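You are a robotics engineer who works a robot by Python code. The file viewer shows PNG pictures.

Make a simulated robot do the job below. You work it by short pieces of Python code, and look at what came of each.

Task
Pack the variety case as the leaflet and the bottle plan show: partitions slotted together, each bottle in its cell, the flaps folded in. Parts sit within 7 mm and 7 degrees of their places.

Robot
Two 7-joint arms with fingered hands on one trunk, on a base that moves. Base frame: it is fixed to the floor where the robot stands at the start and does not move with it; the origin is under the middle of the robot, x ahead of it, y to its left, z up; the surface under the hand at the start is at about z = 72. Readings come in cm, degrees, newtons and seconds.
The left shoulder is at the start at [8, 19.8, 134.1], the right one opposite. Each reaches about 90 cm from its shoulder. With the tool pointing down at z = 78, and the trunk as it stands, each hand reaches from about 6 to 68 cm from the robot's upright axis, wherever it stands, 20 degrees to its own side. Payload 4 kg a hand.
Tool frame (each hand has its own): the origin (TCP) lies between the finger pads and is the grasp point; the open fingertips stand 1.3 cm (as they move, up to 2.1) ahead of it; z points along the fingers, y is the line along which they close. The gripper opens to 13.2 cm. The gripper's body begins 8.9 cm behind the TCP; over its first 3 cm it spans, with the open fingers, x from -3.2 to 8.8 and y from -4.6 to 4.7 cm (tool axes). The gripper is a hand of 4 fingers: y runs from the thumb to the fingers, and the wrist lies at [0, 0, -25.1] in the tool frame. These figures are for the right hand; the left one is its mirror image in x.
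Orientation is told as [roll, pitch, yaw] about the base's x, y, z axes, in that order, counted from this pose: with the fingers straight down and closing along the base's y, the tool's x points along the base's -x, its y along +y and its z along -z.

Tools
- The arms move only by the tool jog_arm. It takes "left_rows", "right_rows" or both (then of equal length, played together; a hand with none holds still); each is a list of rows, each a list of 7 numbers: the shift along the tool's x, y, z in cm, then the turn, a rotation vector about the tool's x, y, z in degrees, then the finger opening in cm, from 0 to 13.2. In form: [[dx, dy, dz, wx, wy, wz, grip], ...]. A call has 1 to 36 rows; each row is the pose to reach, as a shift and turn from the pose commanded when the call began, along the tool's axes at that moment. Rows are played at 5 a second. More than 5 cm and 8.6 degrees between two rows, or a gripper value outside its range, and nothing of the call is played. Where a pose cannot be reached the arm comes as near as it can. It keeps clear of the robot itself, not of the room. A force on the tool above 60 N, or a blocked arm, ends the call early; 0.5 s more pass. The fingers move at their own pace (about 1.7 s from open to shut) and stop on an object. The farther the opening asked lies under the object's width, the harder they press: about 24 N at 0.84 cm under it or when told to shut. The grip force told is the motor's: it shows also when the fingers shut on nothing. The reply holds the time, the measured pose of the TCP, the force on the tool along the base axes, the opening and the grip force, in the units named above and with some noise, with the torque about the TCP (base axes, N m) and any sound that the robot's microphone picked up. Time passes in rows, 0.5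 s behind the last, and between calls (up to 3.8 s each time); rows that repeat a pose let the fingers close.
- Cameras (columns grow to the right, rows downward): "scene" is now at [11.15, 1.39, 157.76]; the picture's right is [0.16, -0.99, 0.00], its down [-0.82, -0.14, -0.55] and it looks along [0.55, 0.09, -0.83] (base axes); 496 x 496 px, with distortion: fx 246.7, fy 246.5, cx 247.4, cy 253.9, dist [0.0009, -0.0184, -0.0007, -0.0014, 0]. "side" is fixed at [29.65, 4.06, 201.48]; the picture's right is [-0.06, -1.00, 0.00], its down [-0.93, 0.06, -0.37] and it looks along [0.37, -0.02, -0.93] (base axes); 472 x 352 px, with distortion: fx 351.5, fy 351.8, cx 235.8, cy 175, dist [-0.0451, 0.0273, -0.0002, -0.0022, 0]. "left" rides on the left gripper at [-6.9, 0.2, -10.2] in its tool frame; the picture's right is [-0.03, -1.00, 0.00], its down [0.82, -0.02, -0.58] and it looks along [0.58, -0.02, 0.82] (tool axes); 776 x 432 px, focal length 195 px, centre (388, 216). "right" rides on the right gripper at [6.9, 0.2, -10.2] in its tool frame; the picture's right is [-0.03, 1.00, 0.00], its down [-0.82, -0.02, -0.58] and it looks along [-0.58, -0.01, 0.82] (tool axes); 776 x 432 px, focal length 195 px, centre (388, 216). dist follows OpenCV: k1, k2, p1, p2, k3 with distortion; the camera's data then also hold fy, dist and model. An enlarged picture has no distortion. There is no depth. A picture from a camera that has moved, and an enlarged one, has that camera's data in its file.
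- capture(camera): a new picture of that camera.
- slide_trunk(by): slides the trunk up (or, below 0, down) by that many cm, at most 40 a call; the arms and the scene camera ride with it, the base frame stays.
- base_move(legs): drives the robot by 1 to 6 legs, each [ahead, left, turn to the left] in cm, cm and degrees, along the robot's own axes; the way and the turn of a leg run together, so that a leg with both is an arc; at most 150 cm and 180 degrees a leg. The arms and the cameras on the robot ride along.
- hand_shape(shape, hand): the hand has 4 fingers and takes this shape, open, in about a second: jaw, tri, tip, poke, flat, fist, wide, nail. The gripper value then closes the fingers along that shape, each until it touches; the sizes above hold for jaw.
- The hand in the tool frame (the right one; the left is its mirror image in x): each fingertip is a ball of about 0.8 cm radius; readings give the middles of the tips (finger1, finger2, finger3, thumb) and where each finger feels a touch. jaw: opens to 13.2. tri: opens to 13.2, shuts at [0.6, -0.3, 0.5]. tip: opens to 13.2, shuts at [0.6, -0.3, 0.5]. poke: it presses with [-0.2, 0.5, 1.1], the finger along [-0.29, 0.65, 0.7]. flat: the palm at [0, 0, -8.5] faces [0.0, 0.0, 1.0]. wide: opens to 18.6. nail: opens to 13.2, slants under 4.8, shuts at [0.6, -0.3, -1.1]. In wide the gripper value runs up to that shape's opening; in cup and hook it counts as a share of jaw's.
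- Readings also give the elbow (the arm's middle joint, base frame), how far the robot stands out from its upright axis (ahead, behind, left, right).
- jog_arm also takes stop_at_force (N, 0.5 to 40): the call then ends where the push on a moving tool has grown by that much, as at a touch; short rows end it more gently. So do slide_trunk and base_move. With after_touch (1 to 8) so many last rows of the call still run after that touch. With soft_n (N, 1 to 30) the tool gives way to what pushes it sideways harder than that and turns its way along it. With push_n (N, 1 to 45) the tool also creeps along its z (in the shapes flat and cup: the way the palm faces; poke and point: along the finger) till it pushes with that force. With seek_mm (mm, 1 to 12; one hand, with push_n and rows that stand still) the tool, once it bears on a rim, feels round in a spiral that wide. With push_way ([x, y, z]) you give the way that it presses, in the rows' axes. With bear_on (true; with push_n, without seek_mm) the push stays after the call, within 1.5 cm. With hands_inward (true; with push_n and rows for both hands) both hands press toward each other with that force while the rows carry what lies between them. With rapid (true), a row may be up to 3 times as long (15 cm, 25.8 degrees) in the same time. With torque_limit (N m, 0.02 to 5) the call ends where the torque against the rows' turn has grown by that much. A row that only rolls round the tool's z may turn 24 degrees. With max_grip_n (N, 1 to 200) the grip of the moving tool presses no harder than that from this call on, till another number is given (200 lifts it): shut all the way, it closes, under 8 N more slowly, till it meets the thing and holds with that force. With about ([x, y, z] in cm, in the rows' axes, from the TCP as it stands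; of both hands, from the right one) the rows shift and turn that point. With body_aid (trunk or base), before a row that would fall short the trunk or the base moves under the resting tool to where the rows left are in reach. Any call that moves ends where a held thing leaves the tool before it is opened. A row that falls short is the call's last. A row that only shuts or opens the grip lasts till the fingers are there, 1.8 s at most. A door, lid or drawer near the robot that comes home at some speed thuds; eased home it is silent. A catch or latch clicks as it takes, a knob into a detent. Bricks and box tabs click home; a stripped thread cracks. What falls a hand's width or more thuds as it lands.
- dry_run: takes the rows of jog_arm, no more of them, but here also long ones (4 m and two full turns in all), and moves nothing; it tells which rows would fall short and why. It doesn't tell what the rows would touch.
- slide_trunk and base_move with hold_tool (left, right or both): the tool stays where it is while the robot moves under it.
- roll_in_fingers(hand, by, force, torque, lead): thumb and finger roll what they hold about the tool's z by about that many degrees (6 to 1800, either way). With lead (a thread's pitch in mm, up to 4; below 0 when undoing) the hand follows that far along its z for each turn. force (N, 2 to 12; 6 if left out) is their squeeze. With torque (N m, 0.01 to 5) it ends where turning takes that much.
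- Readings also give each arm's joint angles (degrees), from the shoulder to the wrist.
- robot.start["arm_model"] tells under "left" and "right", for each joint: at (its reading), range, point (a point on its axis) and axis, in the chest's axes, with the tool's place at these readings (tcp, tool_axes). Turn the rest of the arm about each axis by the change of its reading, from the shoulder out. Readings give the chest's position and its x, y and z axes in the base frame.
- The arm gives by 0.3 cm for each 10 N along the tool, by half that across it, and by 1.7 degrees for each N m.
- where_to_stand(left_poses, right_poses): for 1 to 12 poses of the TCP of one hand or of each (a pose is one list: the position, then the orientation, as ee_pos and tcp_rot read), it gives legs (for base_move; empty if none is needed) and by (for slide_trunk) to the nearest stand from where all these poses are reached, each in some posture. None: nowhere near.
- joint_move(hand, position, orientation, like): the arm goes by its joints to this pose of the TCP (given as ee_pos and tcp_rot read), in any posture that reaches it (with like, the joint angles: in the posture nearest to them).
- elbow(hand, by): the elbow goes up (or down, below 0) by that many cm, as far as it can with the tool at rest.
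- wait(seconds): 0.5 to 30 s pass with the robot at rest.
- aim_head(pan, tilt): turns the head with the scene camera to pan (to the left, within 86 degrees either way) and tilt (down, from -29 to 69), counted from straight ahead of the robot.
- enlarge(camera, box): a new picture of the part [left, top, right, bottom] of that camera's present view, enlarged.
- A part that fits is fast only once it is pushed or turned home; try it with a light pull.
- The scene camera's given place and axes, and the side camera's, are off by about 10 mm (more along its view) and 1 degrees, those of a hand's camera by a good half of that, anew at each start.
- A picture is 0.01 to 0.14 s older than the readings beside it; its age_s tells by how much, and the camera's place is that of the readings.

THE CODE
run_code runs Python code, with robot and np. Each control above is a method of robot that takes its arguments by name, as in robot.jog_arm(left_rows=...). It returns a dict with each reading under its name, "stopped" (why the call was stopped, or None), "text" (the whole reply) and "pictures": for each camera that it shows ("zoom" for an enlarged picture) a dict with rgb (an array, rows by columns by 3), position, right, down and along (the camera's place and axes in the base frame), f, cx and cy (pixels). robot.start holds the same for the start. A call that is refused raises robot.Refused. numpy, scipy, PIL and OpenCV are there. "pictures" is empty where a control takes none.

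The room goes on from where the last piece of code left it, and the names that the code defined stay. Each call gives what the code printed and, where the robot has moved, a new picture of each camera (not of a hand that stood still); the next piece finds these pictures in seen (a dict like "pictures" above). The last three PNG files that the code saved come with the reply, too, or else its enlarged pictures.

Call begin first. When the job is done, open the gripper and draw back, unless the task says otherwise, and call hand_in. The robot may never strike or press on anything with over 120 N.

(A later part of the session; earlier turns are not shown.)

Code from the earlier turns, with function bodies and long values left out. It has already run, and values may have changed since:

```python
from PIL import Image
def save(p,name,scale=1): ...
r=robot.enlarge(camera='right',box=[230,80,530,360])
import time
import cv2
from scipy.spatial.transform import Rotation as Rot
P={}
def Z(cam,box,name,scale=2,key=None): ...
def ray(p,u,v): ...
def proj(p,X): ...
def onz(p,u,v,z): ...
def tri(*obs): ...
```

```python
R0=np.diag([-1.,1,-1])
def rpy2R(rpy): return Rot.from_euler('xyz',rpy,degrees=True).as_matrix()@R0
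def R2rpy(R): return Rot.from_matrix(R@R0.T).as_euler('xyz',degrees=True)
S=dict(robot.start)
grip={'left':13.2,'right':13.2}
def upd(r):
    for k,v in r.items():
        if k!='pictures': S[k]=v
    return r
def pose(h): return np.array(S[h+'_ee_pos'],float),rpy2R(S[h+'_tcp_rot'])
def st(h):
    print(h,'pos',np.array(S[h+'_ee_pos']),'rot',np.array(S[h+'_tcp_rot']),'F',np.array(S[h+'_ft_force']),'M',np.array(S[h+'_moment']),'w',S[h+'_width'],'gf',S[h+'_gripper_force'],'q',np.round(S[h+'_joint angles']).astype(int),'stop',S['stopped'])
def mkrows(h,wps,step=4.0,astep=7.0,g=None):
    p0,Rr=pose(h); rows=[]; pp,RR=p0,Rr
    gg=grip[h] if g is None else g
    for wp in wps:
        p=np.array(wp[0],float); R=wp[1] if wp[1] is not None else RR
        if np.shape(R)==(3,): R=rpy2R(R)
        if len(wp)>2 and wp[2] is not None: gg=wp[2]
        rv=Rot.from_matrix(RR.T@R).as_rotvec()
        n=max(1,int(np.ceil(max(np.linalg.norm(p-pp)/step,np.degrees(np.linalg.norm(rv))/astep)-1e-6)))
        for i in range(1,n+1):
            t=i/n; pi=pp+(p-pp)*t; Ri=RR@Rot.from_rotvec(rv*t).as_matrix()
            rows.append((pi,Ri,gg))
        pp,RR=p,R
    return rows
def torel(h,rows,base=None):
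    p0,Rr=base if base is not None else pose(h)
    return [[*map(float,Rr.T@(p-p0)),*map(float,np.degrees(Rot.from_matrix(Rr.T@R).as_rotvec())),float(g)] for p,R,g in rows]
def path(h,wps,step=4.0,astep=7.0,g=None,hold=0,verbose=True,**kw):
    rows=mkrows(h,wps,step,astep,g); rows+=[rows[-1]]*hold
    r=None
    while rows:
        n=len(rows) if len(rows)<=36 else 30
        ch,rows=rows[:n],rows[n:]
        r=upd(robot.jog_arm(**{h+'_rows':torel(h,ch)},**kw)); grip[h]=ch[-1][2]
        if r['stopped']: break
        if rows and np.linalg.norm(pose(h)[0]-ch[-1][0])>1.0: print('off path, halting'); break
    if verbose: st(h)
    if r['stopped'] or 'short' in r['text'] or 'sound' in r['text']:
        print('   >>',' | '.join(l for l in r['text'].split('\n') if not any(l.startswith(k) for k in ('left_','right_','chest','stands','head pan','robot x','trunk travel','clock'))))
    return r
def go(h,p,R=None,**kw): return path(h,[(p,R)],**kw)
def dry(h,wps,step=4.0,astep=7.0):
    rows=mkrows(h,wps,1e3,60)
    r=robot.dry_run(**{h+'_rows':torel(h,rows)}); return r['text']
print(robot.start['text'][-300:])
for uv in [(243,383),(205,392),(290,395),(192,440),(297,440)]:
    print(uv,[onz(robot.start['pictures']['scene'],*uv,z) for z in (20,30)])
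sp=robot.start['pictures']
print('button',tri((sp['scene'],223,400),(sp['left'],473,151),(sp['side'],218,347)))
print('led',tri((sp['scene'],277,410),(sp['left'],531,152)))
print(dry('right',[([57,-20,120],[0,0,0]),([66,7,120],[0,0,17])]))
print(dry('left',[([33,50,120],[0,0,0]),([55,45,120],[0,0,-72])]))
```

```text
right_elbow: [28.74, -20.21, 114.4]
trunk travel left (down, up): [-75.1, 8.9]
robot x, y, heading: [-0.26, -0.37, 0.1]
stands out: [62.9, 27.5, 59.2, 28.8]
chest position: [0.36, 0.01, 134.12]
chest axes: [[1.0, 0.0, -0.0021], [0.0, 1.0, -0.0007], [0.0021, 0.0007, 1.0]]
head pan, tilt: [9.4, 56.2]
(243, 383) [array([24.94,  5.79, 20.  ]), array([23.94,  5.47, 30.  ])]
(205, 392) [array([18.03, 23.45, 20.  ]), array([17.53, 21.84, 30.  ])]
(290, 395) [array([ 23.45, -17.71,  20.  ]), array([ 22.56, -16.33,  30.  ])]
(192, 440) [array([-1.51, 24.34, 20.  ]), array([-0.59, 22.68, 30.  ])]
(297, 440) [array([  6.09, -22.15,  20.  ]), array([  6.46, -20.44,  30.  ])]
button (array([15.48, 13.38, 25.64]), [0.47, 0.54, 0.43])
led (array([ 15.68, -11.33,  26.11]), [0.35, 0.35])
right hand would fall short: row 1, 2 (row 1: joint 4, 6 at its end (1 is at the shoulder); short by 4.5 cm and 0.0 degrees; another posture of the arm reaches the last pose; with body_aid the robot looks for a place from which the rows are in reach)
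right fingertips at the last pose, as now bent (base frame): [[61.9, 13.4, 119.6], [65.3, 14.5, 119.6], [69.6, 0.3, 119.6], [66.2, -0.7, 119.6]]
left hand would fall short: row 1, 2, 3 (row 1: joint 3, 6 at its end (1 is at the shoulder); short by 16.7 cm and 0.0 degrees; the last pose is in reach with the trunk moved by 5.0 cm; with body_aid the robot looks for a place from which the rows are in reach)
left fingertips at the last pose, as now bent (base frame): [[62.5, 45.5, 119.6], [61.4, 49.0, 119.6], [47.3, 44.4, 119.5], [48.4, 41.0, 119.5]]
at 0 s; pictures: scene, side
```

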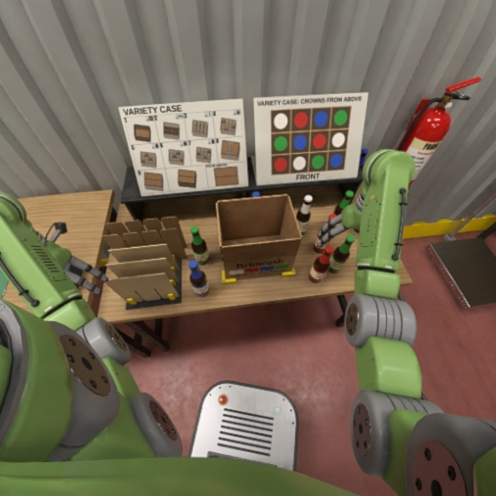

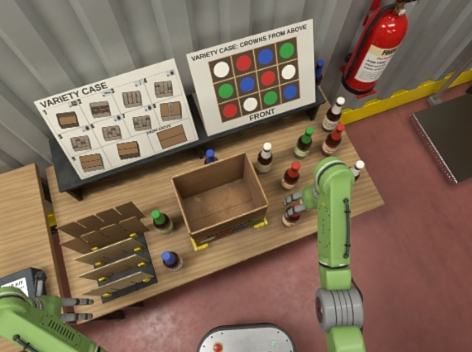

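```python
from scipy.optimize import least_squares
AM=robot.start['arm_model']
def fk(h,q,full=False):
    m=AM[h]; R=np.eye(3); t=np.zeros(3); pts=[]
    for i in range(7):
        a=np.array(m['axis'][i]); a=a/np.linalg.norm(a); p=np.array(m['point'][i])
        pts.append(R@p+t)
        Ri=Rot.from_rotvec(a*np.radians(q[i]-m['at'][i])).as_matrix()
        t=R@(p-Ri@p)+t; R=R@Ri
    tcp=R@np.array(m['tcp'])+t; Rt=R@np.array(m['tool_axes']).T
    return (tcp,Rt,np.array(pts)) if full else (tcp,Rt)
def chest(): return np.array(S['chest position'],float),np.array(S['chest axes'],float).T
def ik(h,p,R,q0=None,ch=None,margin=0,reg=0.002):
    c,Rc=ch if ch is not None else chest()
    if np.shape(R)==(3,): R=rpy2R(R)
    pc=Rc.T@(np.array(p)-c); Rr=Rc.T@R
    rg=np.array(AM[h]['range']); lo=rg[:,0]+margin; hi=rg[:,1]-margin
    q0=np.clip(np.array(S[h+'_joint angles'] if q0 is None else q0,float),lo+1e-3,hi-1e-3)
    def f(q):
        t,Rt=fk(h,q); return np.r_[t-pc,np.degrees(Rot.from_matrix(Rt@Rr.T).as_rotvec())*0.5,(q-q0)*reg]
    s=least_squares(f,q0,bounds=(lo,hi),max_nfev=60)
    e=f(s.x); return s.x,np.linalg.norm(e[:3]),np.linalg.norm(e[3:6])*2
t0=time.time()
for h in ('right',):
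    for dz in (-15,-20,-25,-30,-35,-45,-55):
        out=[]
        for rr in (15,20,25,30,35,40,45,50,55,60,65,70):
            q,e,ea=ik(h,[7.7+rr,-19.85,dz],[0,0,0],ch=(np.zeros(3),np.eye(3)))
            out.append('%4.1f'%(e+ea) if e+ea>0.2 else ' ok ')
        print(dz,out)
print(time.time()-t0)
for rr,dz in [(35,-30),(45,-30),(55,-30),(45,-50)]:
    q,e,ea=ik('right',[7.7+rr,-19.85,dz],[0,0,0],ch=(np.zeros(3),np.eye(3))); print(rr,dz,q,e,ea); print(fk('right',q,True)[2])
```

```text
-15 ['33.5', '29.8', '27.9', '28.1', '27.1', ' 9.7', ' 6.7', ' 3.8', ' ok ', ' ok ', ' 1.7', ' 9.4']
-20 ['26.3', '24.1', '20.4', '20.9', '19.7', '11.6', ' 3.5', ' ok ', ' ok ', ' ok ', ' 0.8', ' 8.5']
-25 ['19.2', '17.1', '13.0', '13.6', '12.2', ' 7.2', ' 0.5', ' ok ', ' ok ', ' ok ', ' 0.4', ' 8.2']
-30 ['11.9', ' 9.8', ' 5.5', ' 6.1', ' 4.7', ' 0.8', ' ok ', ' ok ', ' ok ', ' ok ', ' 0.7', ' 8.5']
-35 [' 4.4', ' 2.4', ' ok ', ' ok ', ' ok ', ' ok ', ' ok ', ' ok ', ' ok ', ' ok ', ' 1.6', ' 9.3']
-45 [' ok ', ' ok ', ' ok ', ' ok ', ' ok ', ' ok ', ' ok ', ' ok ', ' ok ', ' ok ', ' 5.1', '12.6']
-55 [' ok ', ' ok ', ' ok ', ' ok ', ' ok ', ' ok ', ' ok ', ' ok ', ' ok ', ' 3.7', '10.8', '17.9']
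7.5929906368255615
35 -30 [  0.02 -36.57  95.    62.44 105.65 164.    15.66] 1.7393009833748203 2.9133282989903893
[[  7.7  -19.85  10.02]
 [  7.72 -19.85   0.02]
 [ -2.26 -19.83 -13.48]
 [ 13.95 -19.83 -19.18]
 [ 24.17 -19.84 -17.24]
 [ 41.96 -19.85  -6.56]
 [ 42.31 -19.85 -13.55]]
45 -30 [  0.01  -2.84  82.96  37.84 105.65 164.    15.66] 0.0008003013178462683 0.0007411250188844273
[[  7.7  -19.85  10.02]
 [  7.72 -19.85   0.02]
 [  6.92 -19.83 -16.75]
 [ 24.09 -19.84 -16.05]
 [ 34.39 -19.84 -14.63]
 [ 52.7  -19.85  -4.87]
 [ 52.7  -19.85 -11.87]]
55 -30 [  0.01  32.54  40.42  44.02 109.14 160.26  19.16] 0.0006380692689167978 0.0004893474367072607
[[  7.7  -19.85  10.02]
 [  7.72 -19.85   0.02]
 [ 16.78 -19.83 -14.12]
 [ 33.9  -19.84 -15.57]
 [ 44.23 -19.84 -14.32]
 [ 62.7  -19.85  -4.87]
 [ 62.7  -19.85 -11.87]]
45 -50 [  0.03   4.3   33.24  64.6  134.19 128.08  44.19] 0.0008285064727102565 0.001625491034414715
[[  7.7  -19.85  10.02]
 [  7.72 -19.85   0.02]
 [  9.01 -19.83 -16.72]
 [ 22.12 -19.83 -27.83]
 [ 32.43 -19.84 -29.27]
 [ 52.7  -19.85 -24.87]
 [ 52.7  -19.85 -31.87]]
at 0 s; pictures: none, as the robot has not moved
```

```python
r=upd(robot.slide_trunk(by=8.8)); print(r['text'])
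def base_to(x,y,hd,**kw):
    bx,by,bh=S['robot x, y, heading']; c,Rc=chest()
    bh=np.degrees(np.arctan2(Rc[1,0],Rc[0,0])); 
    a=np.radians(bh); d=np.array([x-bx,y-by]); legs=[]
    dh=(hd-bh+180)%360-180
    if abs(dh)>0.7:
        legs.append([0,0,float(dh)]); a=np.radians(hd)
    legs.append([float(d@[np.cos(a),np.sin(a)]),float(d@[-np.sin(a),np.cos(a)]),0])
    r=upd(robot.base_move(legs=legs,**kw)); print('base',S['robot x, y, heading'],'chest',S['chest position'],r['stopped']); return r
r=base_to(8.0,-11.4,17.7); print(r['text'])
```

```text
clock: 1.6
left_ee_pos: [32.84, 50.74, 109.09]
left_tcp_rot: [-0.1, 0.2, 0.0]
left_ft_force: [0.1, 0.2, -0.2]
left_moment: [-0.01, 0.01, 0.0]
left_width: 13.16
left_gripper_force: 0.1
left_shape: jaw
left_fingertips: [[-1.8, 7.35, 0.5], [1.79, 7.38, 0.53], [1.86, -7.37, 0.51], [-1.82, -7.45, 0.49]]
left_joint angles: [51.6, -20.5, 86.4, 51.9, 106.7, 163.0, 145.0]
left_elbow: [14.73, 28.31, 123.39]
right_ee_pos: [57.47, -20.34, 109.29]
right_tcp_rot: [-0.1, 0.0, 0.0]
right_ft_force: [0.5, -0.2, -0.6]
right_moment: [-0.03, -0.02, 0.02]
right_width: 13.19
right_gripper_force: 0.1
right_shape: jaw
right_fingertips: [[1.84, 7.39, 0.48], [-1.7, 7.41, 0.48], [-1.8, -7.48, 0.45], [1.79, -7.48, 0.48]]
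right_joint angles: [0.9, 12.4, 55.7, 49.9, 106.4, 163.2, 15.5]
right_elbow: [28.57, -20.16, 123.41]
trunk travel left (down, up): [-83.9, 0.1]
robot x, y, heading: [-0.26, -0.37, 0.1]
stands out: [62.9, 27.5, 59.2, 28.8]
chest position: [0.29, 0.08, 142.71]
chest axes: [[1.0, 0.0, -0.002], [0.0, 1.0, -0.0007], [0.002, 0.0007, 1.0]]
head pan, tilt: [9.4, 56.2]
base [8.4, -11.04, 17.6] chest [8.68, -11.02, 142.6] None
clock: 4.6
left_ee_pos: [24.28, 47.25, 109.28]
left_tcp_rot: [0.1, 0.1, 17.3]
left_ft_force: [1.0, -0.7, 0.8]
left_moment: [0.02, -0.03, -0.01]
left_width: 13.16
left_gripper_force: 0.0
left_shape: jaw
left_fingertips: [[-1.8, 7.35, 0.5], [1.79, 7.38, 0.53], [1.86, -7.37, 0.51], [-1.82, -7.45, 0.49]]
left_joint angles: [51.7, -20.6, 86.6, 51.8, 106.6, 163.1, 144.9]
left_elbow: [13.93, 20.5, 123.49]
right_ee_pos: [69.34, -13.46, 109.16]
right_tcp_rot: [0.0, 0.2, 17.4]
right_ft_force: [0.7, 0.5, -0.7]
right_moment: [0.03, 0.0, 0.01]
right_width: 13.19
right_gripper_force: 0.0
right_shape: jaw
right_fingertips: [[1.84, 7.39, 0.48], [-1.7, 7.41, 0.48], [-1.8, -7.48, 0.45], [1.79, -7.48, 0.48]]
right_joint angles: [0.9, 12.3, 55.9, 49.8, 106.3, 163.3, 15.4]
right_elbow: [41.22, -21.32, 123.29]
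trunk travel left (down, up): [-83.6, 0.4]
robot x, y, heading: [8.4, -11.04, 17.6]
stands out: [63.0, 27.5, 59.0, 29.0]
chest position: [8.68, -11.02, 142.6]
chest axes: [[0.9541, 0.2996, -0.003], [-0.2996, 0.9541, 0.0017], [0.0033, -0.0007, 1.0]]
head pan, tilt: [9.3, 56.2]
at 5 s; pictures: scene, right, left, side
```

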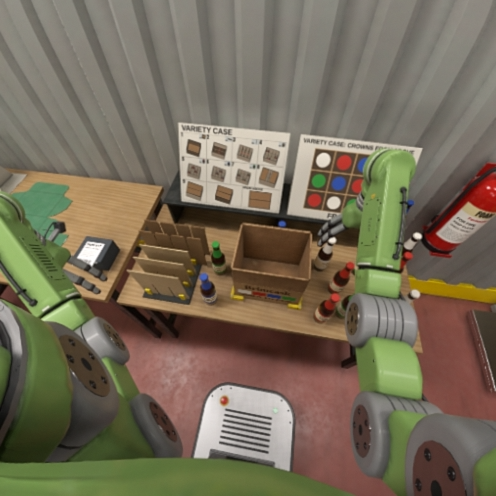

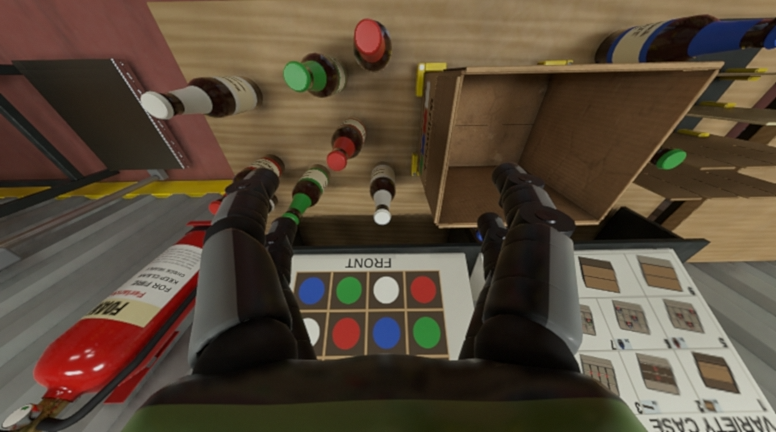

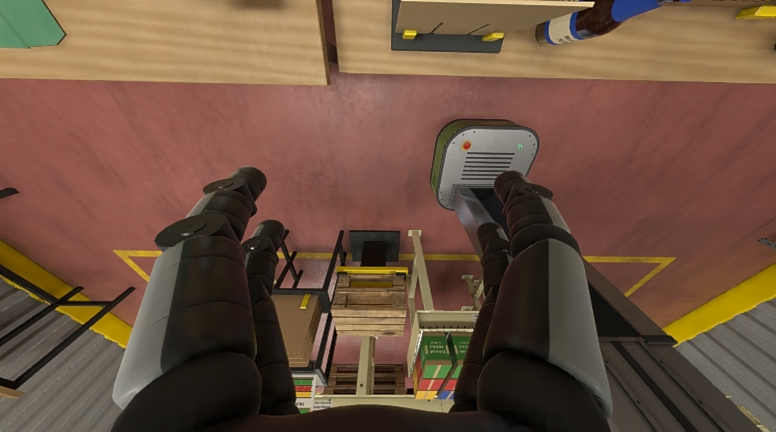

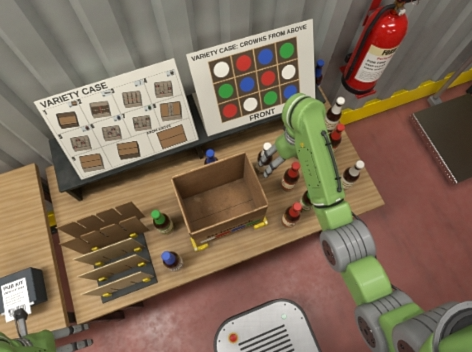

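```python
SZ={'left':(776,432),'right':(776,432),'scene':(496,496),'side':(472,352)}
def HR(cam,n=3,box=None,key=None,name=None):
    W,H=SZ[cam]
    if box is None: box=[0,0,W,H]
    x0,y0,x1,y1=box
    tw=W/n; th=H/n
    nx=int(np.ceil((x1-x0)/(tw-4)-1e-6)); ny=int(np.ceil((y1-y0)/(th-4)-1e-6))
    if nx*tw>=W and x1-x0>=W: nx=n
    if ny*th>=H and y1-y0>=H: ny=n
    xs=np.linspace(x0,max(x0,x1-tw),nx); ys=np.linspace(y0,max(y0,y1-th),ny)
    tiles=[]
    for y in ys:
        for x in xs:
            xx=min(x,W-tw); yy=min(y,H-th)
            tiles.append(robot.enlarge(camera=cam,box=[float(xx),float(yy),float(xx+tw),float(yy+th)])['pictures']['zoom'])
    f=tiles[0]['f']; cx=tiles[0]['cx']; cy=tiles[0]['cy']
    ow=int(max(cx-t['cx']*f/t['f']+t['rgb'].shape[1]*f/t['f'] for t in tiles)); oh=int(max(cy-t['cy']*f/t['f']+t['rgb'].shape[0]*f/t['f'] for t in tiles))
    out=np.zeros((oh,ow,3),np.uint8)
    for t in tiles:
        s=f/t['f']; M=np.array([[s,0,cx-s*t['cx']],[0,s,cy-s*t['cy']]])
        im=cv2.warpAffine(t['rgb'],M,(ow,oh),flags=cv2.INTER_LINEAR,borderMode=cv2.BORDER_REPLICATE)
        m=cv2.warpAffine(np.ones(t['rgb'].shape[:2],np.uint8),M,(ow,oh),flags=cv2.INTER_NEAREST)>0
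        out[m]=im[m]
    z={'rgb':out,'f':f,'cx':cx,'cy':cy,'cam':cam,'tiles':[(t['position'],t['along'],t['f'],t['cx'],t['cy']) for t in tiles]}
    for k in ('position','right','down','along'): z[k]=np.mean([t[k] for t in tiles],0)
    if key: P[key]=z
    if name: Image.fromarray(out).save(name+'.png')
    return z
t0=time.time(); z=HR('right',2,name='a'); print(time.time()-t0,z['rgb'].shape)
for t in z['tiles']: print(t)
r=robot.capture(camera='right'); print(r['text'][:200]); print({k:v for k,v in r['pictures']['right'].items() if k!='rgb'})
for i in range(3):
    r=robot.wait(seconds=0.5); print(r['right_ee_pos'],r['right_tcp_rot'],r['right_joint angles'])
```

```text
5.735123157501221 (864, 1552, 3)
(array([ 62.6 , -15.36, 119.32]), array([ 0.55,  0.16, -0.82]), 389.9, 776.0, 432.0)
(array([ 62.6 , -15.36, 119.32]), array([ 0.55,  0.16, -0.82]), 389.9, 0.0, 432.0)
(array([ 62.6 , -15.36, 119.32]), array([ 0.55,  0.16, -0.82]), 389.9, 776.0, 0.0)
(array([ 62.6 , -15.36, 119.32]), array([ 0.55,  0.16, -0.82]), 389.9, 0.0, 0.0)
taken
{'position': array([ 62.6 , -15.36, 119.32]), 'right': array([-0.28,  0.96,  0.  ]), 'down': array([0.79, 0.23, 0.58]), 'along': array([ 0.55,  0.16, -0.82]), 'f': 195.0, 'cx': 388.0, 'cy': 216.0, 'age_s': 0.024}
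[69.11, -13.19, 109.17] [-0.2, 0.2, 17.5] [0.9, 12.5, 55.7, 49.8, 106.4, 163.2, 15.5]
[69.08, -13.09, 109.2] [-0.1, 0.0, 17.4] [0.9, 12.4, 55.8, 49.8, 106.4, 163.3, 15.5]
[69.12, -13.13, 109.18] [-0.1, 0.0, 17.4] [0.9, 12.4, 55.8, 49.8, 106.4, 163.3, 15.5]
at 6 s; pictures: scene, side, a.png
```

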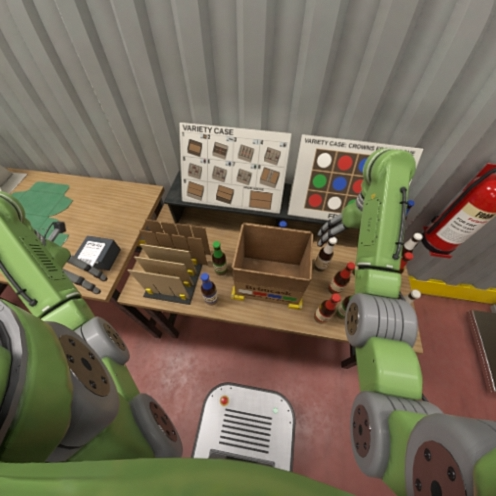

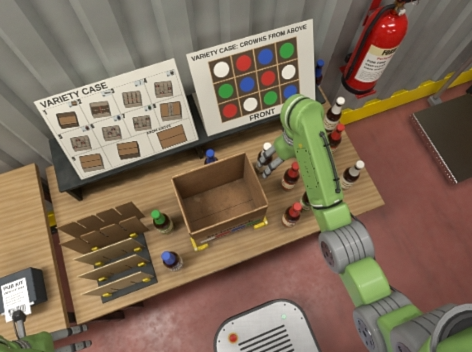

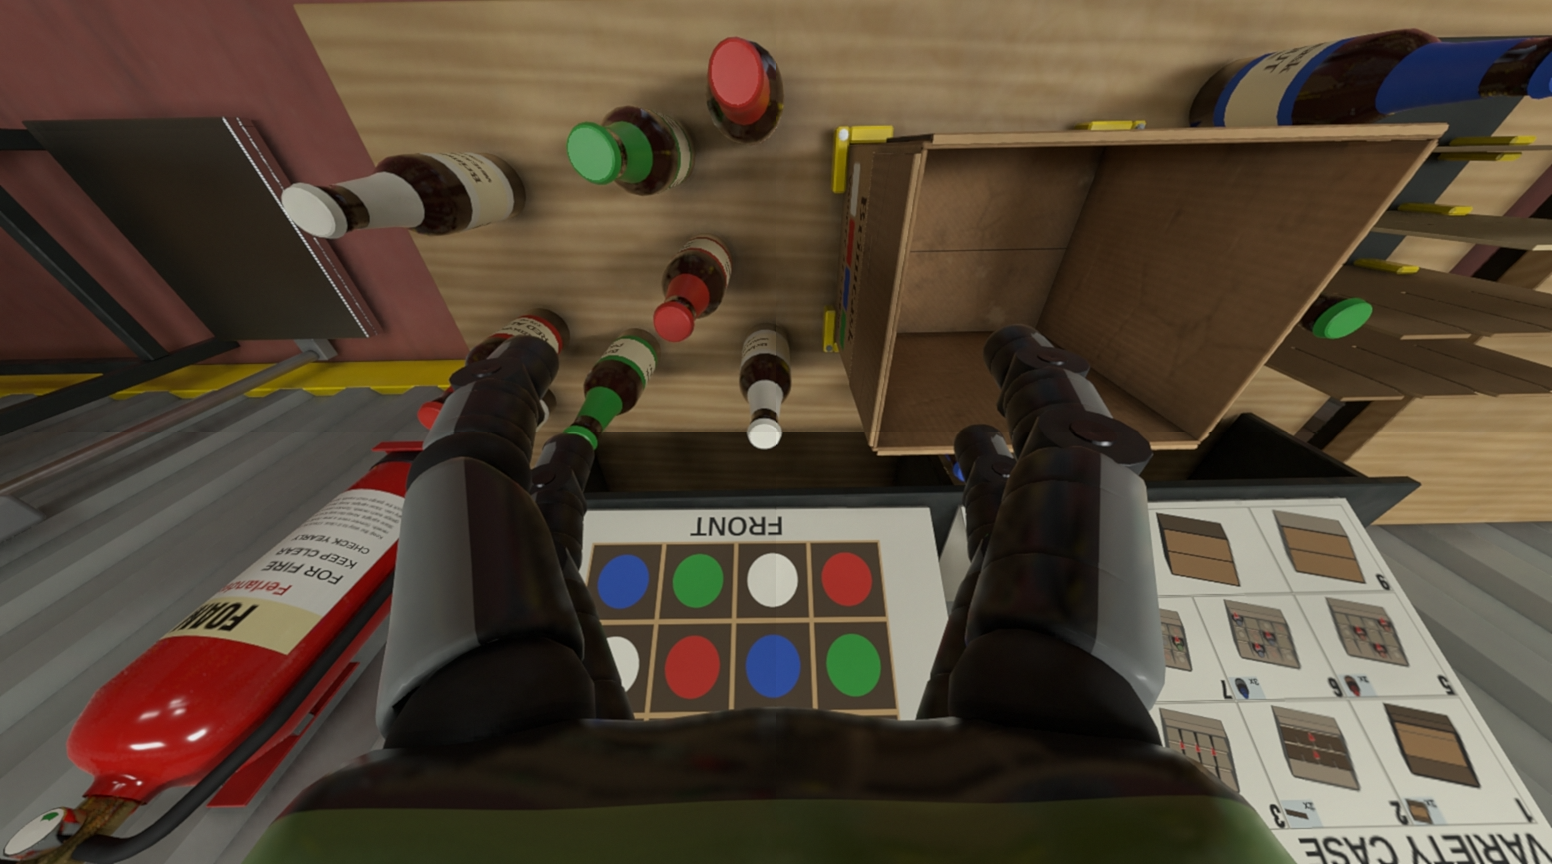

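```python
TH=17.7; C0=np.array([66.0,7.0])
def T(u,v,z):
    a=np.radians(TH); return np.array([C0[0]+u*np.cos(a)-v*np.sin(a),C0[1]+u*np.sin(a)+v*np.cos(a),z])
def toT(p):
    a=np.radians(TH); d=np.array(p)[:2]-C0; return np.array([d[0]*np.cos(a)+d[1]*np.sin(a),-d[0]*np.sin(a)+d[1]*np.cos(a),p[2]])
def RT(yaw=0,tu=0,tv=0):
    # yaw about vertical (table frame); tu: fingers lean toward +u ; tv: fingers lean toward +v
    return (Rot.from_euler('z',TH,degrees=True)*Rot.from_rotvec(np.radians([tv,-tu,0]))*Rot.from_euler('z',yaw,degrees=True)).as_matrix()@R0
def settle(t=0.5): return upd(robot.wait(seconds=t))
views=[]
def view(cam,n=2):
    z=HR(cam,n); z['cx']-=0.5; z['cy']-=0.5; z['id']=len(views); views.append(z); return z
cand=[(-3,-20,109,0,0,0),(-4,-2,108,0,0,0),(-4,-8,108,50,0,0),(-4,-12,107,95,0,0),(-4,-10,107,20,25,0),(-4,-12,106,0,0,25),(-4,-24,106,0,0,-20),(-4,-16,107,-50,0,0),(-4,-10,107,-95,0,0),(-12,-20,105,0,10,0)]
q=S['right_joint angles']
for c in cand:
    q,e,ea=ik('right',T(*c[:3]),RT(*c[3:]),q); print(c,q.round(),round(e,2),round(ea,2))
```

```text
(-3, -20, 109, 0, 0, 0) [  0.  13.  54.  50. 107. 163.  16.] 0.0 0.0
(-4, -2, 108, 0, 0, 0) [-20.  22.  40.  56. 108. 162.  38.] 0.0 0.0
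(-4, -8, 108, 50, 0, 0) [-14.  13.  56.  46. 115. 154. -12.] 0.0 0.0
(-4, -12, 107, 95, 0, 0) [ -9.   8.  64.  39. 122. 146. -54.] 0.0 0.0
(-4, -10, 107, 20, 25, 0) [-14.  -7.  49.  82. 131. 124.  39.] 0.0 0.0
(-4, -12, 106, 0, 0, 25) [  3.  11.  45.  58. 146. 149.  36.] 0.0 0.0
(-4, -24, 106, 0, 0, -20) [ -5.   7.  58.  45. 101. 144.  30.] 0.0 0.0
(-4, -16, 107, -50, 0, 0) [ -5.  12.  48.  58. 106. 164.  70.] 0.0 0.0
(-4, -10, 107, -95, 0, 0) [-11.  16.  44.  59. 106. 164. 122.] 0.0 0.0
(-12, -20, 105, 0, 10, 0) [  0. -21.  65.  77. 123. 144.  32.] 0.0 0.0
at 6 s; pictures: none, as the robot has not moved
```

```python
for c in cand:
    r=go('right',T(*c[:3]),RT(*c[3:]))
    if r['stopped']: break
    settle(); view('right')
im=np.vstack([np.hstack([cv2.resize(v['rgb'],(517,288),interpolation=cv2.INTER_AREA) for v in views[i:i+3]]) for i in (0,3,6)])
save(im,'a.png')
```

```text
right pos [ 68.87 -12.89 109.15] rot [-0.1  0.1 17.5] F [ 0.1  0.2 -0.9] M [ 0.   -0.02 -0.03] w 13.19 gf 0.0 q [  0  12  56  50 106 163  16] stop None
right pos [ 62.95   4.   107.98] rot [ 0.1 -0.1 17.9] F [-0.5  0.4  0.1] M [-0.01  0.02  0.03] w 13.19 gf 0.1 q [-20  18  50  47 118 150  47] stop None
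right pos [ 64.45  -1.79 107.65] rot [ 0.1 -0.1 67.8] F [-0.5 -1.1  0. ] M [ 0.   -0.02  0.01] w 13.19 gf 0.2 q [-13   9  63  39 123 145  -4] stop None
right pos [ 65.81  -5.7  106.97] rot [  0.2  -0.2 112.6] F [ 0.  -0.8  0.1] M [-0.02 -0.01  0.01] w 13.19 gf 0.0 q [ -8   6  71  31 128 138 -49] stop None
right pos [ 65.33  -3.73 107.12] rot [ -9.4 -23.4  39.9] F [ 0.1  0.1 -0.6] M [-0.01  0.01  0.02] w 13.19 gf 0.0 q [-14 -13  58  75 135 118  42] stop None
right pos [ 65.87  -5.67 105.95] rot [25.   0.1 17.5] F [0.4 0.4 0.2] M [ 0.   -0.04  0.01] w 13.19 gf 0.1 q [  4   8  53  50 151 143  40] stop None
right pos [ 69.26 -17.13 105.85] rot [-20.1  -0.1  17.5] F [ 0.3  0.6 -0.3] M [-0.02 -0.01  0.01] w 13.19 gf 0.0 q [ -5   4  64  41 106 139  34] stop None
right pos [ 67.17  -9.52 107.32] rot [  0.3   0.2 -32.4] F [-0.4  0.   0.3] M [ 0.   -0.03 -0.04] w 13.19 gf 0.0 q [ -4   8  57  49 117 152  80] stop None
right pos [ 65.13  -3.65 106.95] rot [  0.1  -0.2 -77.4] F [0.3 0.3 0.8] M [ 0.    0.01 -0.02] w 13.19 gf 0.0 q [-11  12  52  51 116 152 132] stop None
right pos [ 60.69 -15.62 104.88] rot [ 0.1 -9.6 18. ] F [ 0.7 -0.5  0.4] M [-0.02  0.01 -0.02] w 13.19 gf 0.1 q [  1 -30  80  63 133 130  41] stop None
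at 32 s; pictures: scene, right, side, a.png
```

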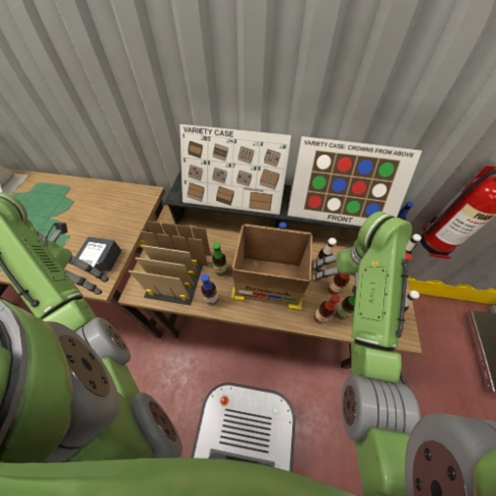

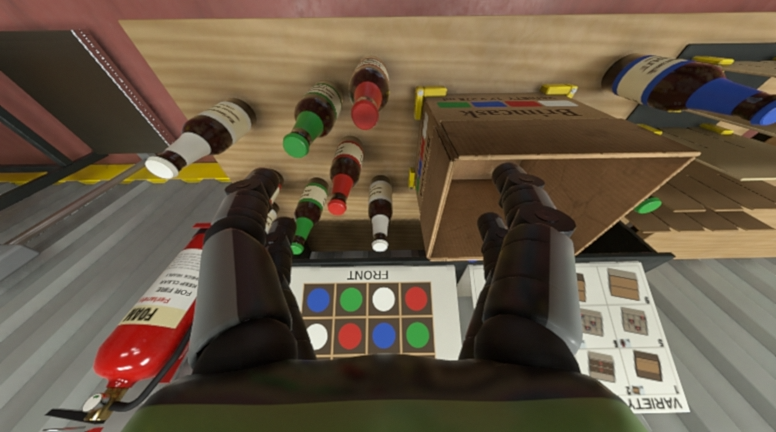

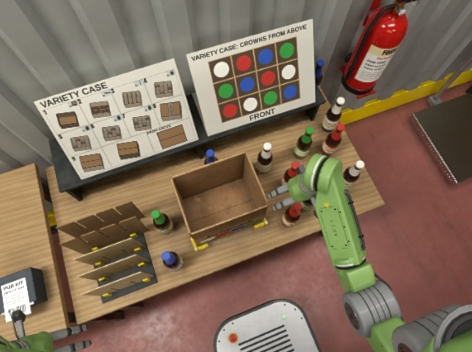

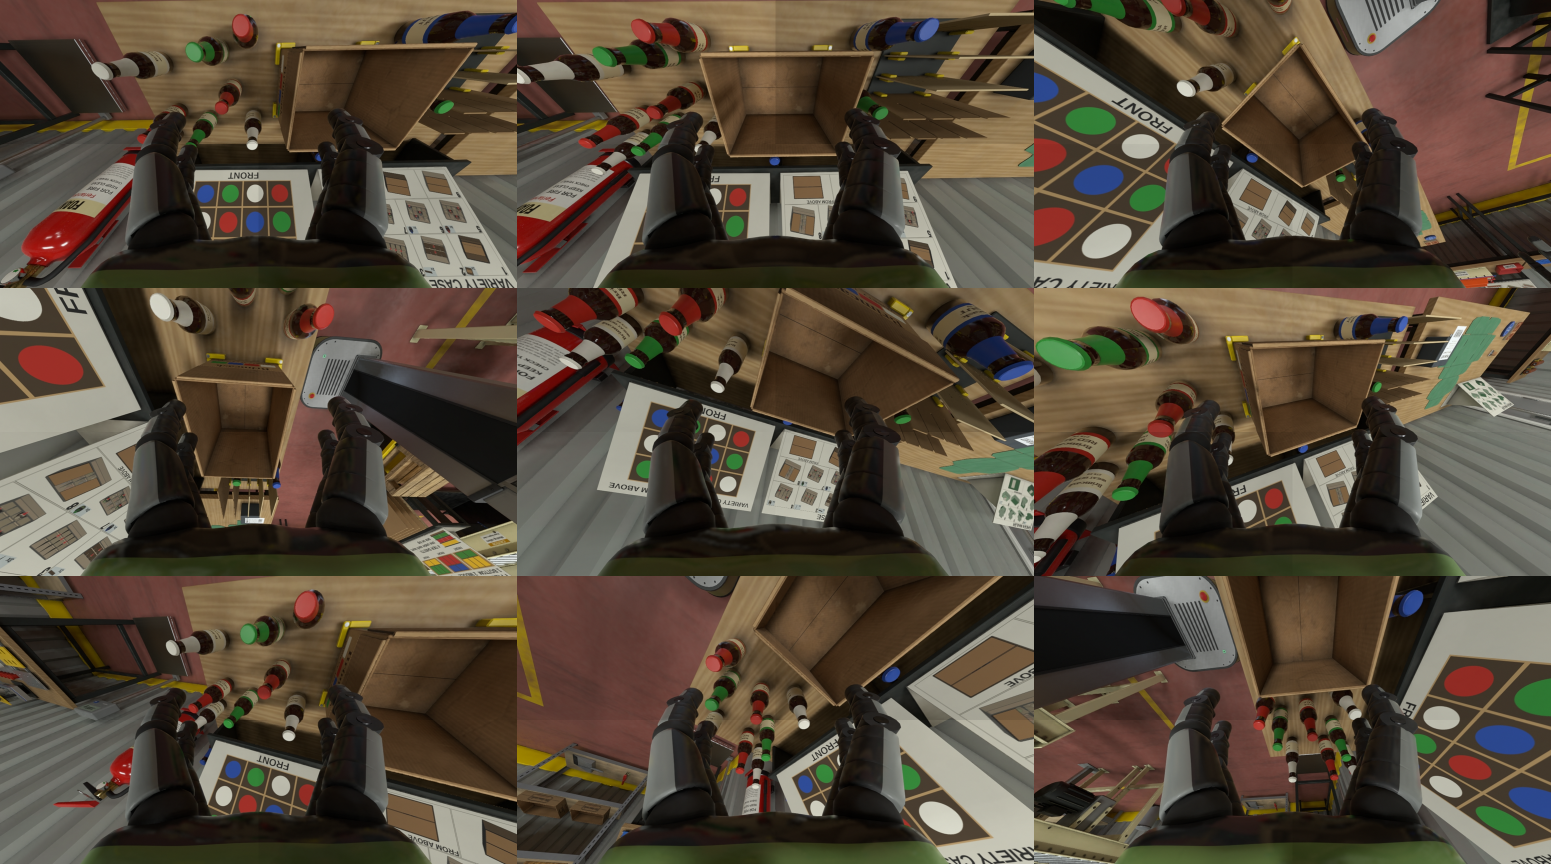

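```python
go('right',T(-12,-42,108),RT(-20))
def chain(h,wps,step=4,astep=8,q=None,verbose=True,ch=None):
    rows=mkrows(h,wps,step,astep); q=S[h+'_joint angles'] if q is None else q; worst=0; qs=[]
    for p,R,g in rows:
        q,e,ea=ik(h,p,R,q,ch=ch); qs.append(q); worst=max(worst,e+ea)
        if e+ea>0.3 and verbose: print('  short',toT(p),q.round(),round(e,2),round(ea,2))
    if verbose: print('end q',q.round(),'worst',round(worst,2))
    return qs
print(toT(pose('left')[0]))
for yaw in (-180,-135,-90,-45,0,45,90,135):
    best=None
    for j7 in (-120,0,120):
        q0=np.array([0,12,55,50,106,163,j7.real]); q,e,ea=ik('left',T(-4,25,108),RT(yaw),q0)
        if best is None or e+ea<best[1]-0.01: best=(q,e+ea)
    print(yaw,best[0].round(),round(best[1],2))
```

```text
right pos [ 67.3  -36.78 107.95] rot [-0.2 -0.2 -2.5] F [ 0.   0.1 -0.7] M [0.02 0.01 0.  ] w 13.19 gf 0.0 q [ 29  -3  80  33 125 141  26] stop None
[-27.57  51.14 109.51]
-180 [  6.  12.  49.  57. 106. 164.  10.] 0.0
-135 [  6.  12.  49.  57. 106. 164.  55.] 0.0
-90 [  6.  12.  49.  57. 106. 164. 100.] 0.0
-45 [  6.  12.  49.  57. 106. 164. 145.] 0.0
0 [   6.    8.   61.   46.  117.  152. -159.] 0.0
45 [   6.   11.   52.   54.  110.  160. -121.] 0.0
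90 [  6.  12.  49.  57. 106. 164. -80.] 0.0
135 [  6.  12.  49.  57. 106. 164. -35.] 0.0
at 35 s; pictures: scene, right, side
```

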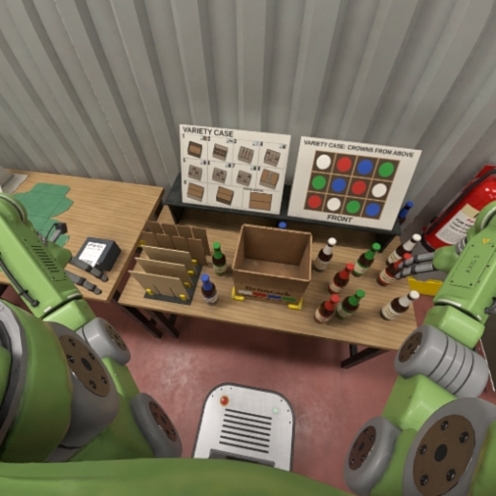

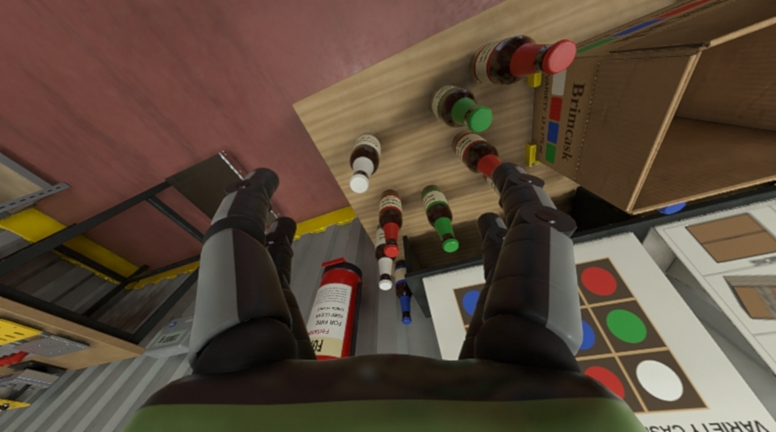

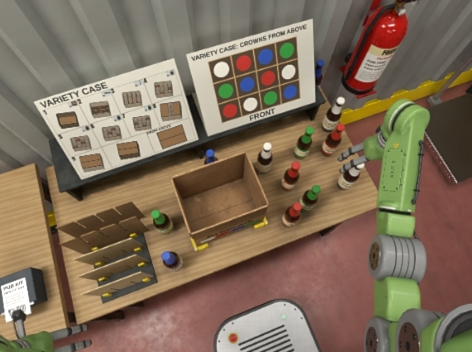

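```python
settle(); view('right'); view('side',3)
z=HR('scene',4,box=[100,110,440,350]); z['cx']-=0.5; z['cy']-=0.5; z['id']=len(views); views.append(z)
candL=[(-14,45,108,-90,0,0),(-6,36,108,-135,0,0),(-4,22,108,-180,0,0),(-4,22,107,-160,25,0),(-4,14,106,-180,0,-25),(-4,26,106,-180,0,20),(-4,4,108,-180,0,0),(-4,10,107,-230,0,0),(-4,18,107,-275,0,0),(-8,36,106,-200,5,0),(-4,14,107,-130,0,0),(-4,16,107,-85,0,0)]
for c in candL:
    r=go('left',T(*c[:3]),RT(*c[3:]))
    if r['stopped']: break
    settle(); view('left')
im=np.vstack([np.hstack([cv2.resize(v['rgb'],(517,288),interpolation=cv2.INTER_AREA) for v in views[i:i+3]]) for i in (13,16,19,22)])
save(im,'a.png')
```

```text
left pos [ 38.94  45.73 107.84] rot [ -0.3   0.1 -72.3] F [0.4 0.3 0. ] M [ 0.03 -0.01  0.  ] w 13.16 gf 0.1 q [ 33  -5  80  35 124 143  91] stop None
left pos [ 49.26  39.29 108.04] rot [   0.2    0.2 -117.4] F [-0.6  1.   0.6] M [-0.02 -0.02  0.  ] w 13.16 gf 0.0 q [ 19   4  78  25 129 136  65] stop None
left pos [ 55.45  26.87 107.95] rot [  -0.2    0.  -161.8] F [ 1.3 -0.8  0.7] M [-0.02 -0.02  0.03] w 13.16 gf 0.0 q [  2   2  83  20 131 133  39] stop None
left pos [ 55.66  26.7  106.96] rot [   9.3   23.2 -140.1] F [ 0.1  0.  -0.7] M [-0.04  0.01  0.01] w 13.16 gf 0.1 q [  3 -26  81  59 147 108  73] stop None
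left pos [ 58.2   19.08 106.3 ] rot [  24.9    0.3 -162.4] F [ 0.3 -0.3  0.1] M [-0.01  0.03 -0.01] w 13.16 gf 0.1 q [  5   2  74  28 157 132  43] stop None
left pos [ 54.09  30.37 106.12] rot [ -20.1    0.1 -162.2] F [ 0.6  0.4 -0.6] M [-0.02  0.01 -0.05] w 13.16 gf 0.1 q [ -3   1  80  20 114 128  44] stop None
left pos [ 60.92   9.78 107.92] rot [   0.1   -0.4 -162.2] F [-0.6 -0.7 -0.4] M [0.01 0.   0.03] w 13.16 gf 0.0 q [-18  11  71  25 129 136  57] stop None
left pos [ 59.4   15.32 107.04] rot [ -0.1   0.2 147.3] F [ 0.  -1.2  0.3] M [-0.01 -0.01  0.02] w 13.16 gf 0.1 q [-12   6  80  18 133 130   5] stop None
left pos [ 56.64  22.98 107.16] rot [  0.2   0.2 102.8] F [ 0.1  0.1 -0.2] M [-0.02 -0.02 -0.03] w 13.16 gf 0.0 q [ -2   3  85  16 133 131 -50] stop None
left pos [ 47.4   39.17 105.98] rot [ -1.9   4.4 177.6] F [ 0.7  0.  -0.7] M [ 0.03 -0.02  0.03] w 13.16 gf 0.0 q [ 21  -7  81  36 132 134   0] stop None
left pos [ 57.84  19.14 107.08] rot [   0.1    0.2 -112.3] F [0.1 0.  0. ] M [0.01 0.01 0.  ] w 13.16 gf 0.0 q [ -7   7  63  44 117 151  84] stop None
left pos [ 57.44  21.19 106.95] rot [  0.1   0.  -67.5] F [ 0.9 -0.2 -0.6] M [ 0.01  0.   -0.05] w 13.16 gf 0.0 q [ -5   8  59  47 118 150 128] stop None
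at 69 s; pictures: scene, left, side, a.png
```

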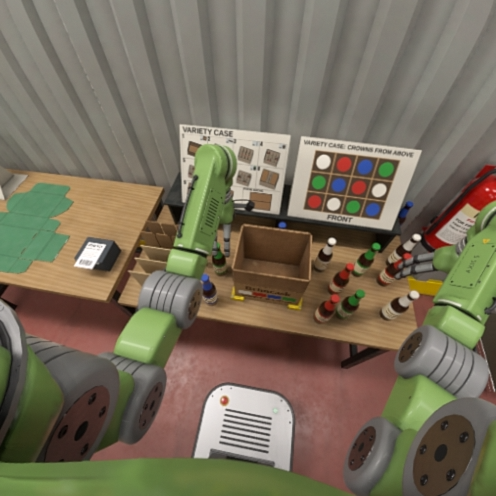

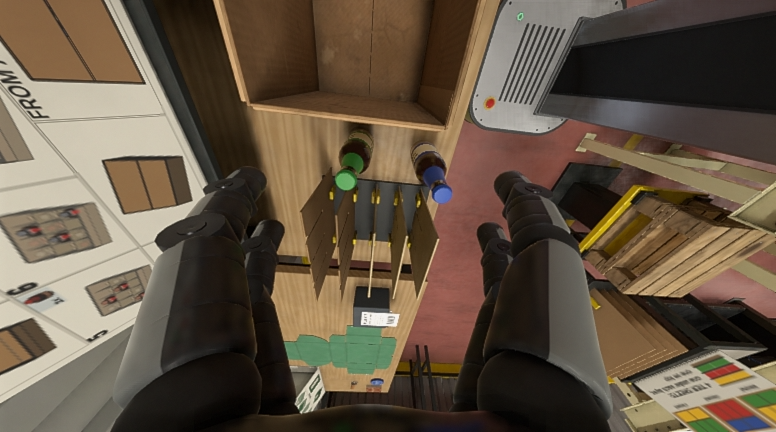

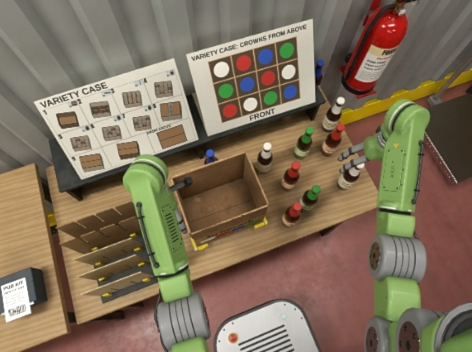

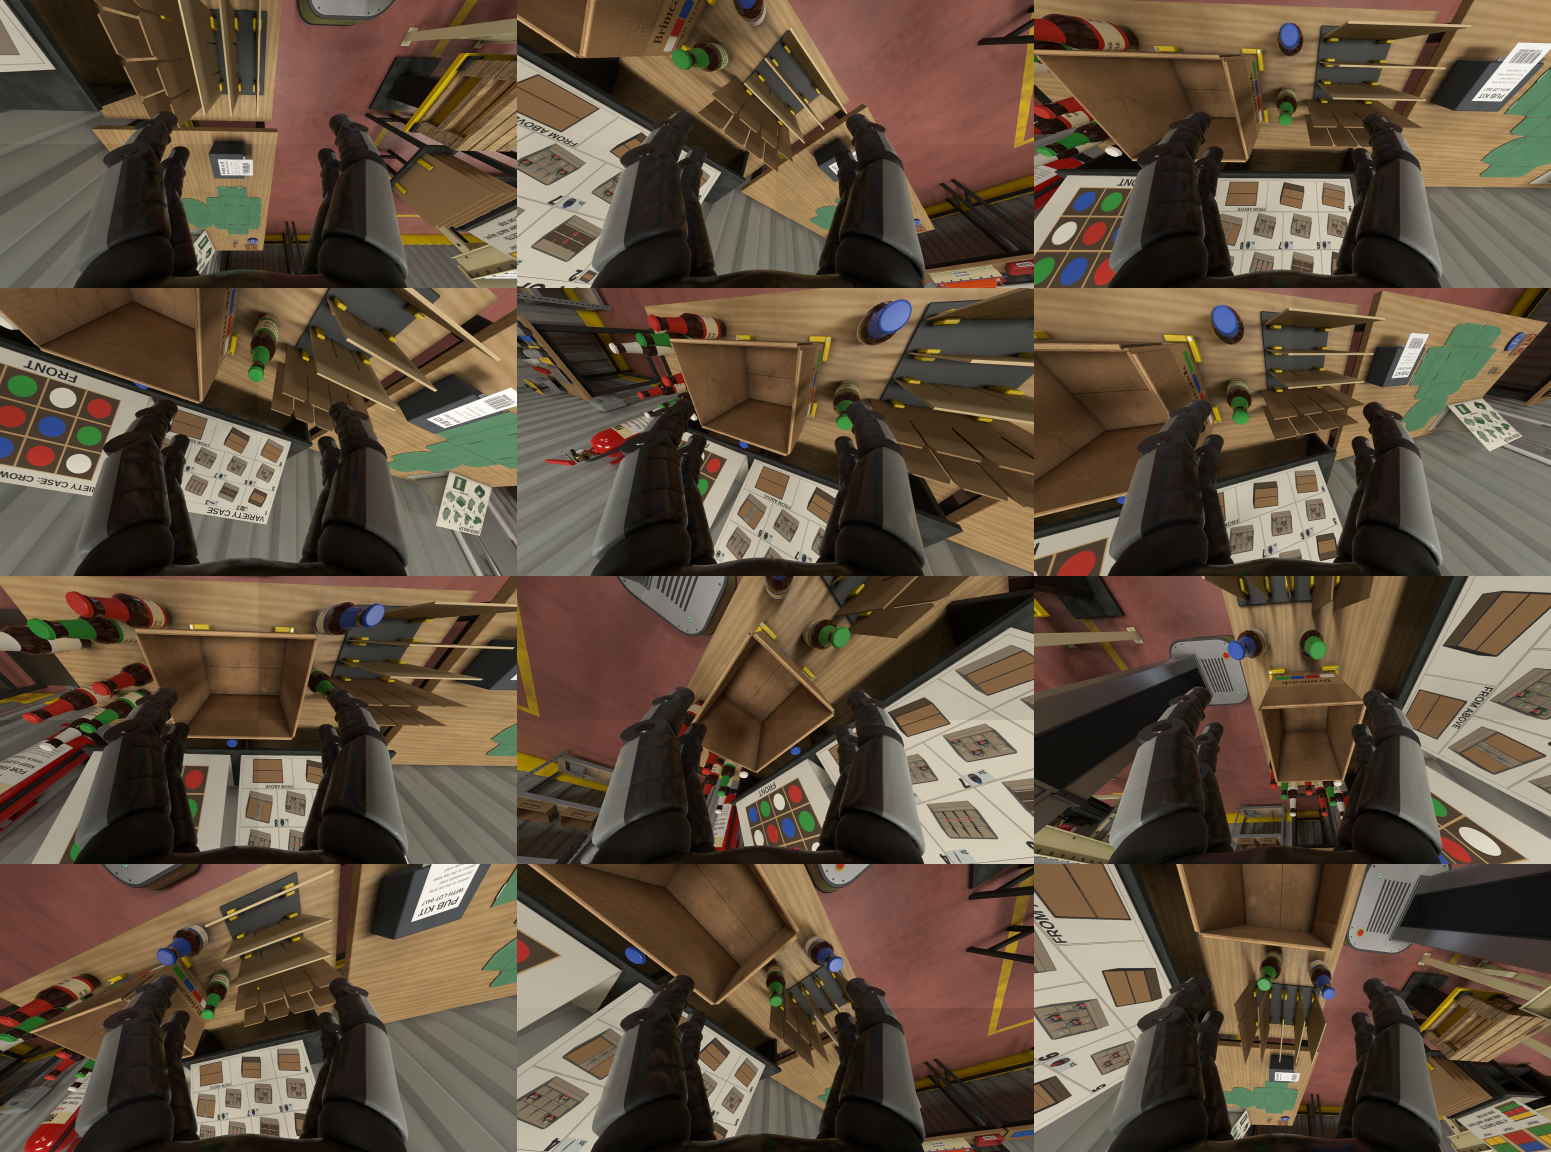

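```python
import pickle
pickle.dump(views,open('views.pkl','wb'))
def Rcam(v): 
    R=np.stack([v['right'],v['down'],v['along']],1); U,_,Vt=np.linalg.svd(R); return U@Vt
# hand masks from static pixels
def handmask(cam):
    ims=np.stack([cv2.cvtColor(v['rgb'],cv2.COLOR_RGB2GRAY) for v in views if v['cam']==cam]).astype(float)
    m=np.zeros(ims.shape[1:],np.uint8)
    if cam=='right': polys=[[(370,760),(385,480),(450,340),(570,320),(610,440),(650,700),(900,700),(945,420),(980,315),(1090,330),(1165,450),(1180,750),(1320,864),(230,864)]]
    else: polys=[[(215,864),(220,740),(300,440),(410,330),(540,320),(580,440),(600,800),(890,800),(945,440),(985,330),(1110,350),(1180,470),(1235,864)]]
    cv2.fillPoly(m,[np.array(p) for p in polys],255); return cv2.dilate(m,np.ones((15,15),np.uint8))
HM={c:handmask(c) for c in ('left','right')}
sift=cv2.SIFT_create(nfeatures=2500,contrastThreshold=0.02)
def virt(v,Rv,f=520,W=1300):
    K=np.array([[v['f'],0,v['cx']],[0,v['f'],v['cy']],[0,0,1]]); Kv=np.array([[f,0,W/2],[0,f,W/2],[0,0,1]])
    Hm=K@Rcam(v).T@Rv@np.linalg.inv(Kv)
    g=cv2.cvtColor(v['rgb'],cv2.COLOR_RGB2GRAY)
    m=np.full(g.shape,255,np.uint8) if v['cam'] not in HM else 255-HM[v['cam']]
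    uu,vv=np.meshgrid(np.arange(W),np.arange(W)); q=np.stack([uu,vv,np.ones_like(uu)],-1)@Hm.T
    ok=q[...,2]>1e-3; mx=np.where(ok,q[...,0]/np.maximum(q[...,2],1e-3),-10).astype(np.float32); my=np.where(ok,q[...,1]/np.maximum(q[...,2],1e-3),-10).astype(np.float32)
    im=cv2.remap(g,mx,my,cv2.INTER_LINEAR); mm=cv2.erode(cv2.remap(m,mx,my,cv2.INTER_NEAREST),np.ones((11,11),np.uint8))
    kp,de=sift.detectAndCompute(im,mm)
    if de is None: return np.zeros((0,3)),np.zeros((0,128),np.float32)
    pts=np.array([[k.pt[0]-0.25,k.pt[1]-0.25,1] for k in kp]); d=pts@np.linalg.inv(Kv).T@Rv.T@Rcam(v)
    de=np.sqrt(de/de.sum(1,keepdims=True)).astype(np.float32)
    return d/np.linalg.norm(d,axis=1,keepdims=True),de
a=np.radians(TH); U=np.array([np.cos(a),np.sin(a),0]); V=np.array([-np.sin(a),np.cos(a),0]); ZZ=np.array([0,0,1.])
Rdown=np.stack([-V,-U,-ZZ],1)
al=np.cos(np.radians(25))*U-np.sin(np.radians(25))*ZZ; Rfwd=np.stack([-V,np.cross(al,-V),al],1)
t0=time.time()
for v in views:
    f=520 if v['cam'] in HM else 1100
    v['ft']=[virt(v,Rdown,f,1300 if f==520 else 2400),virt(v,Rfwd,f,1300 if f==520 else 2400)]
print(time.time()-t0,[(len(v['ft'][0][0]),len(v['ft'][1][0])) for v in views])
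bf=cv2.BFMatcher(); MT=[]
for i,vi in enumerate(views):
    for j in range(i+1,len(views)):
        vj=views[j]; b=vj['position']-vi['position']
        for k in (0,1):
            di,ei=vi['ft'][k]; dj,ej=vj['ft'][k]
            if len(di)<5 or len(dj)<5: continue
            mm=[(m.queryIdx,m.trainIdx) for m,n in bf.knnMatch(ei,ej,k=2) if m.distance<0.7*n.distance]
            if not mm: continue
            mm=np.array(mm); A=di[mm[:,0]]; B=dj[mm[:,1]]
            MT.append((np.full(len(mm),i),np.full(len(mm),j),A,B))
MI,MJ,MA,MB=[np.concatenate([m[k] for m in MT]) for k in range(4)]
print(len(MI),time.time()-t0)
```

```text
70.19169759750366 [(768, 992), (752, 378), (686, 688), (618, 587), (554, 1777), (860, 729), (839, 656), (764, 500), (742, 204), (1060, 1582), (982, 1198), (2420, 2469), (2439, 2445), (817, 204), (842, 831), (929, 894), (647, 1879), (835, 1274), (806, 1162), (846, 468), (687, 828), (984, 386), (1107, 1398), (990, 809), (951, 402)]
29704 100.77907991409302
at 69 s; pictures: none, as the robot has not moved
```

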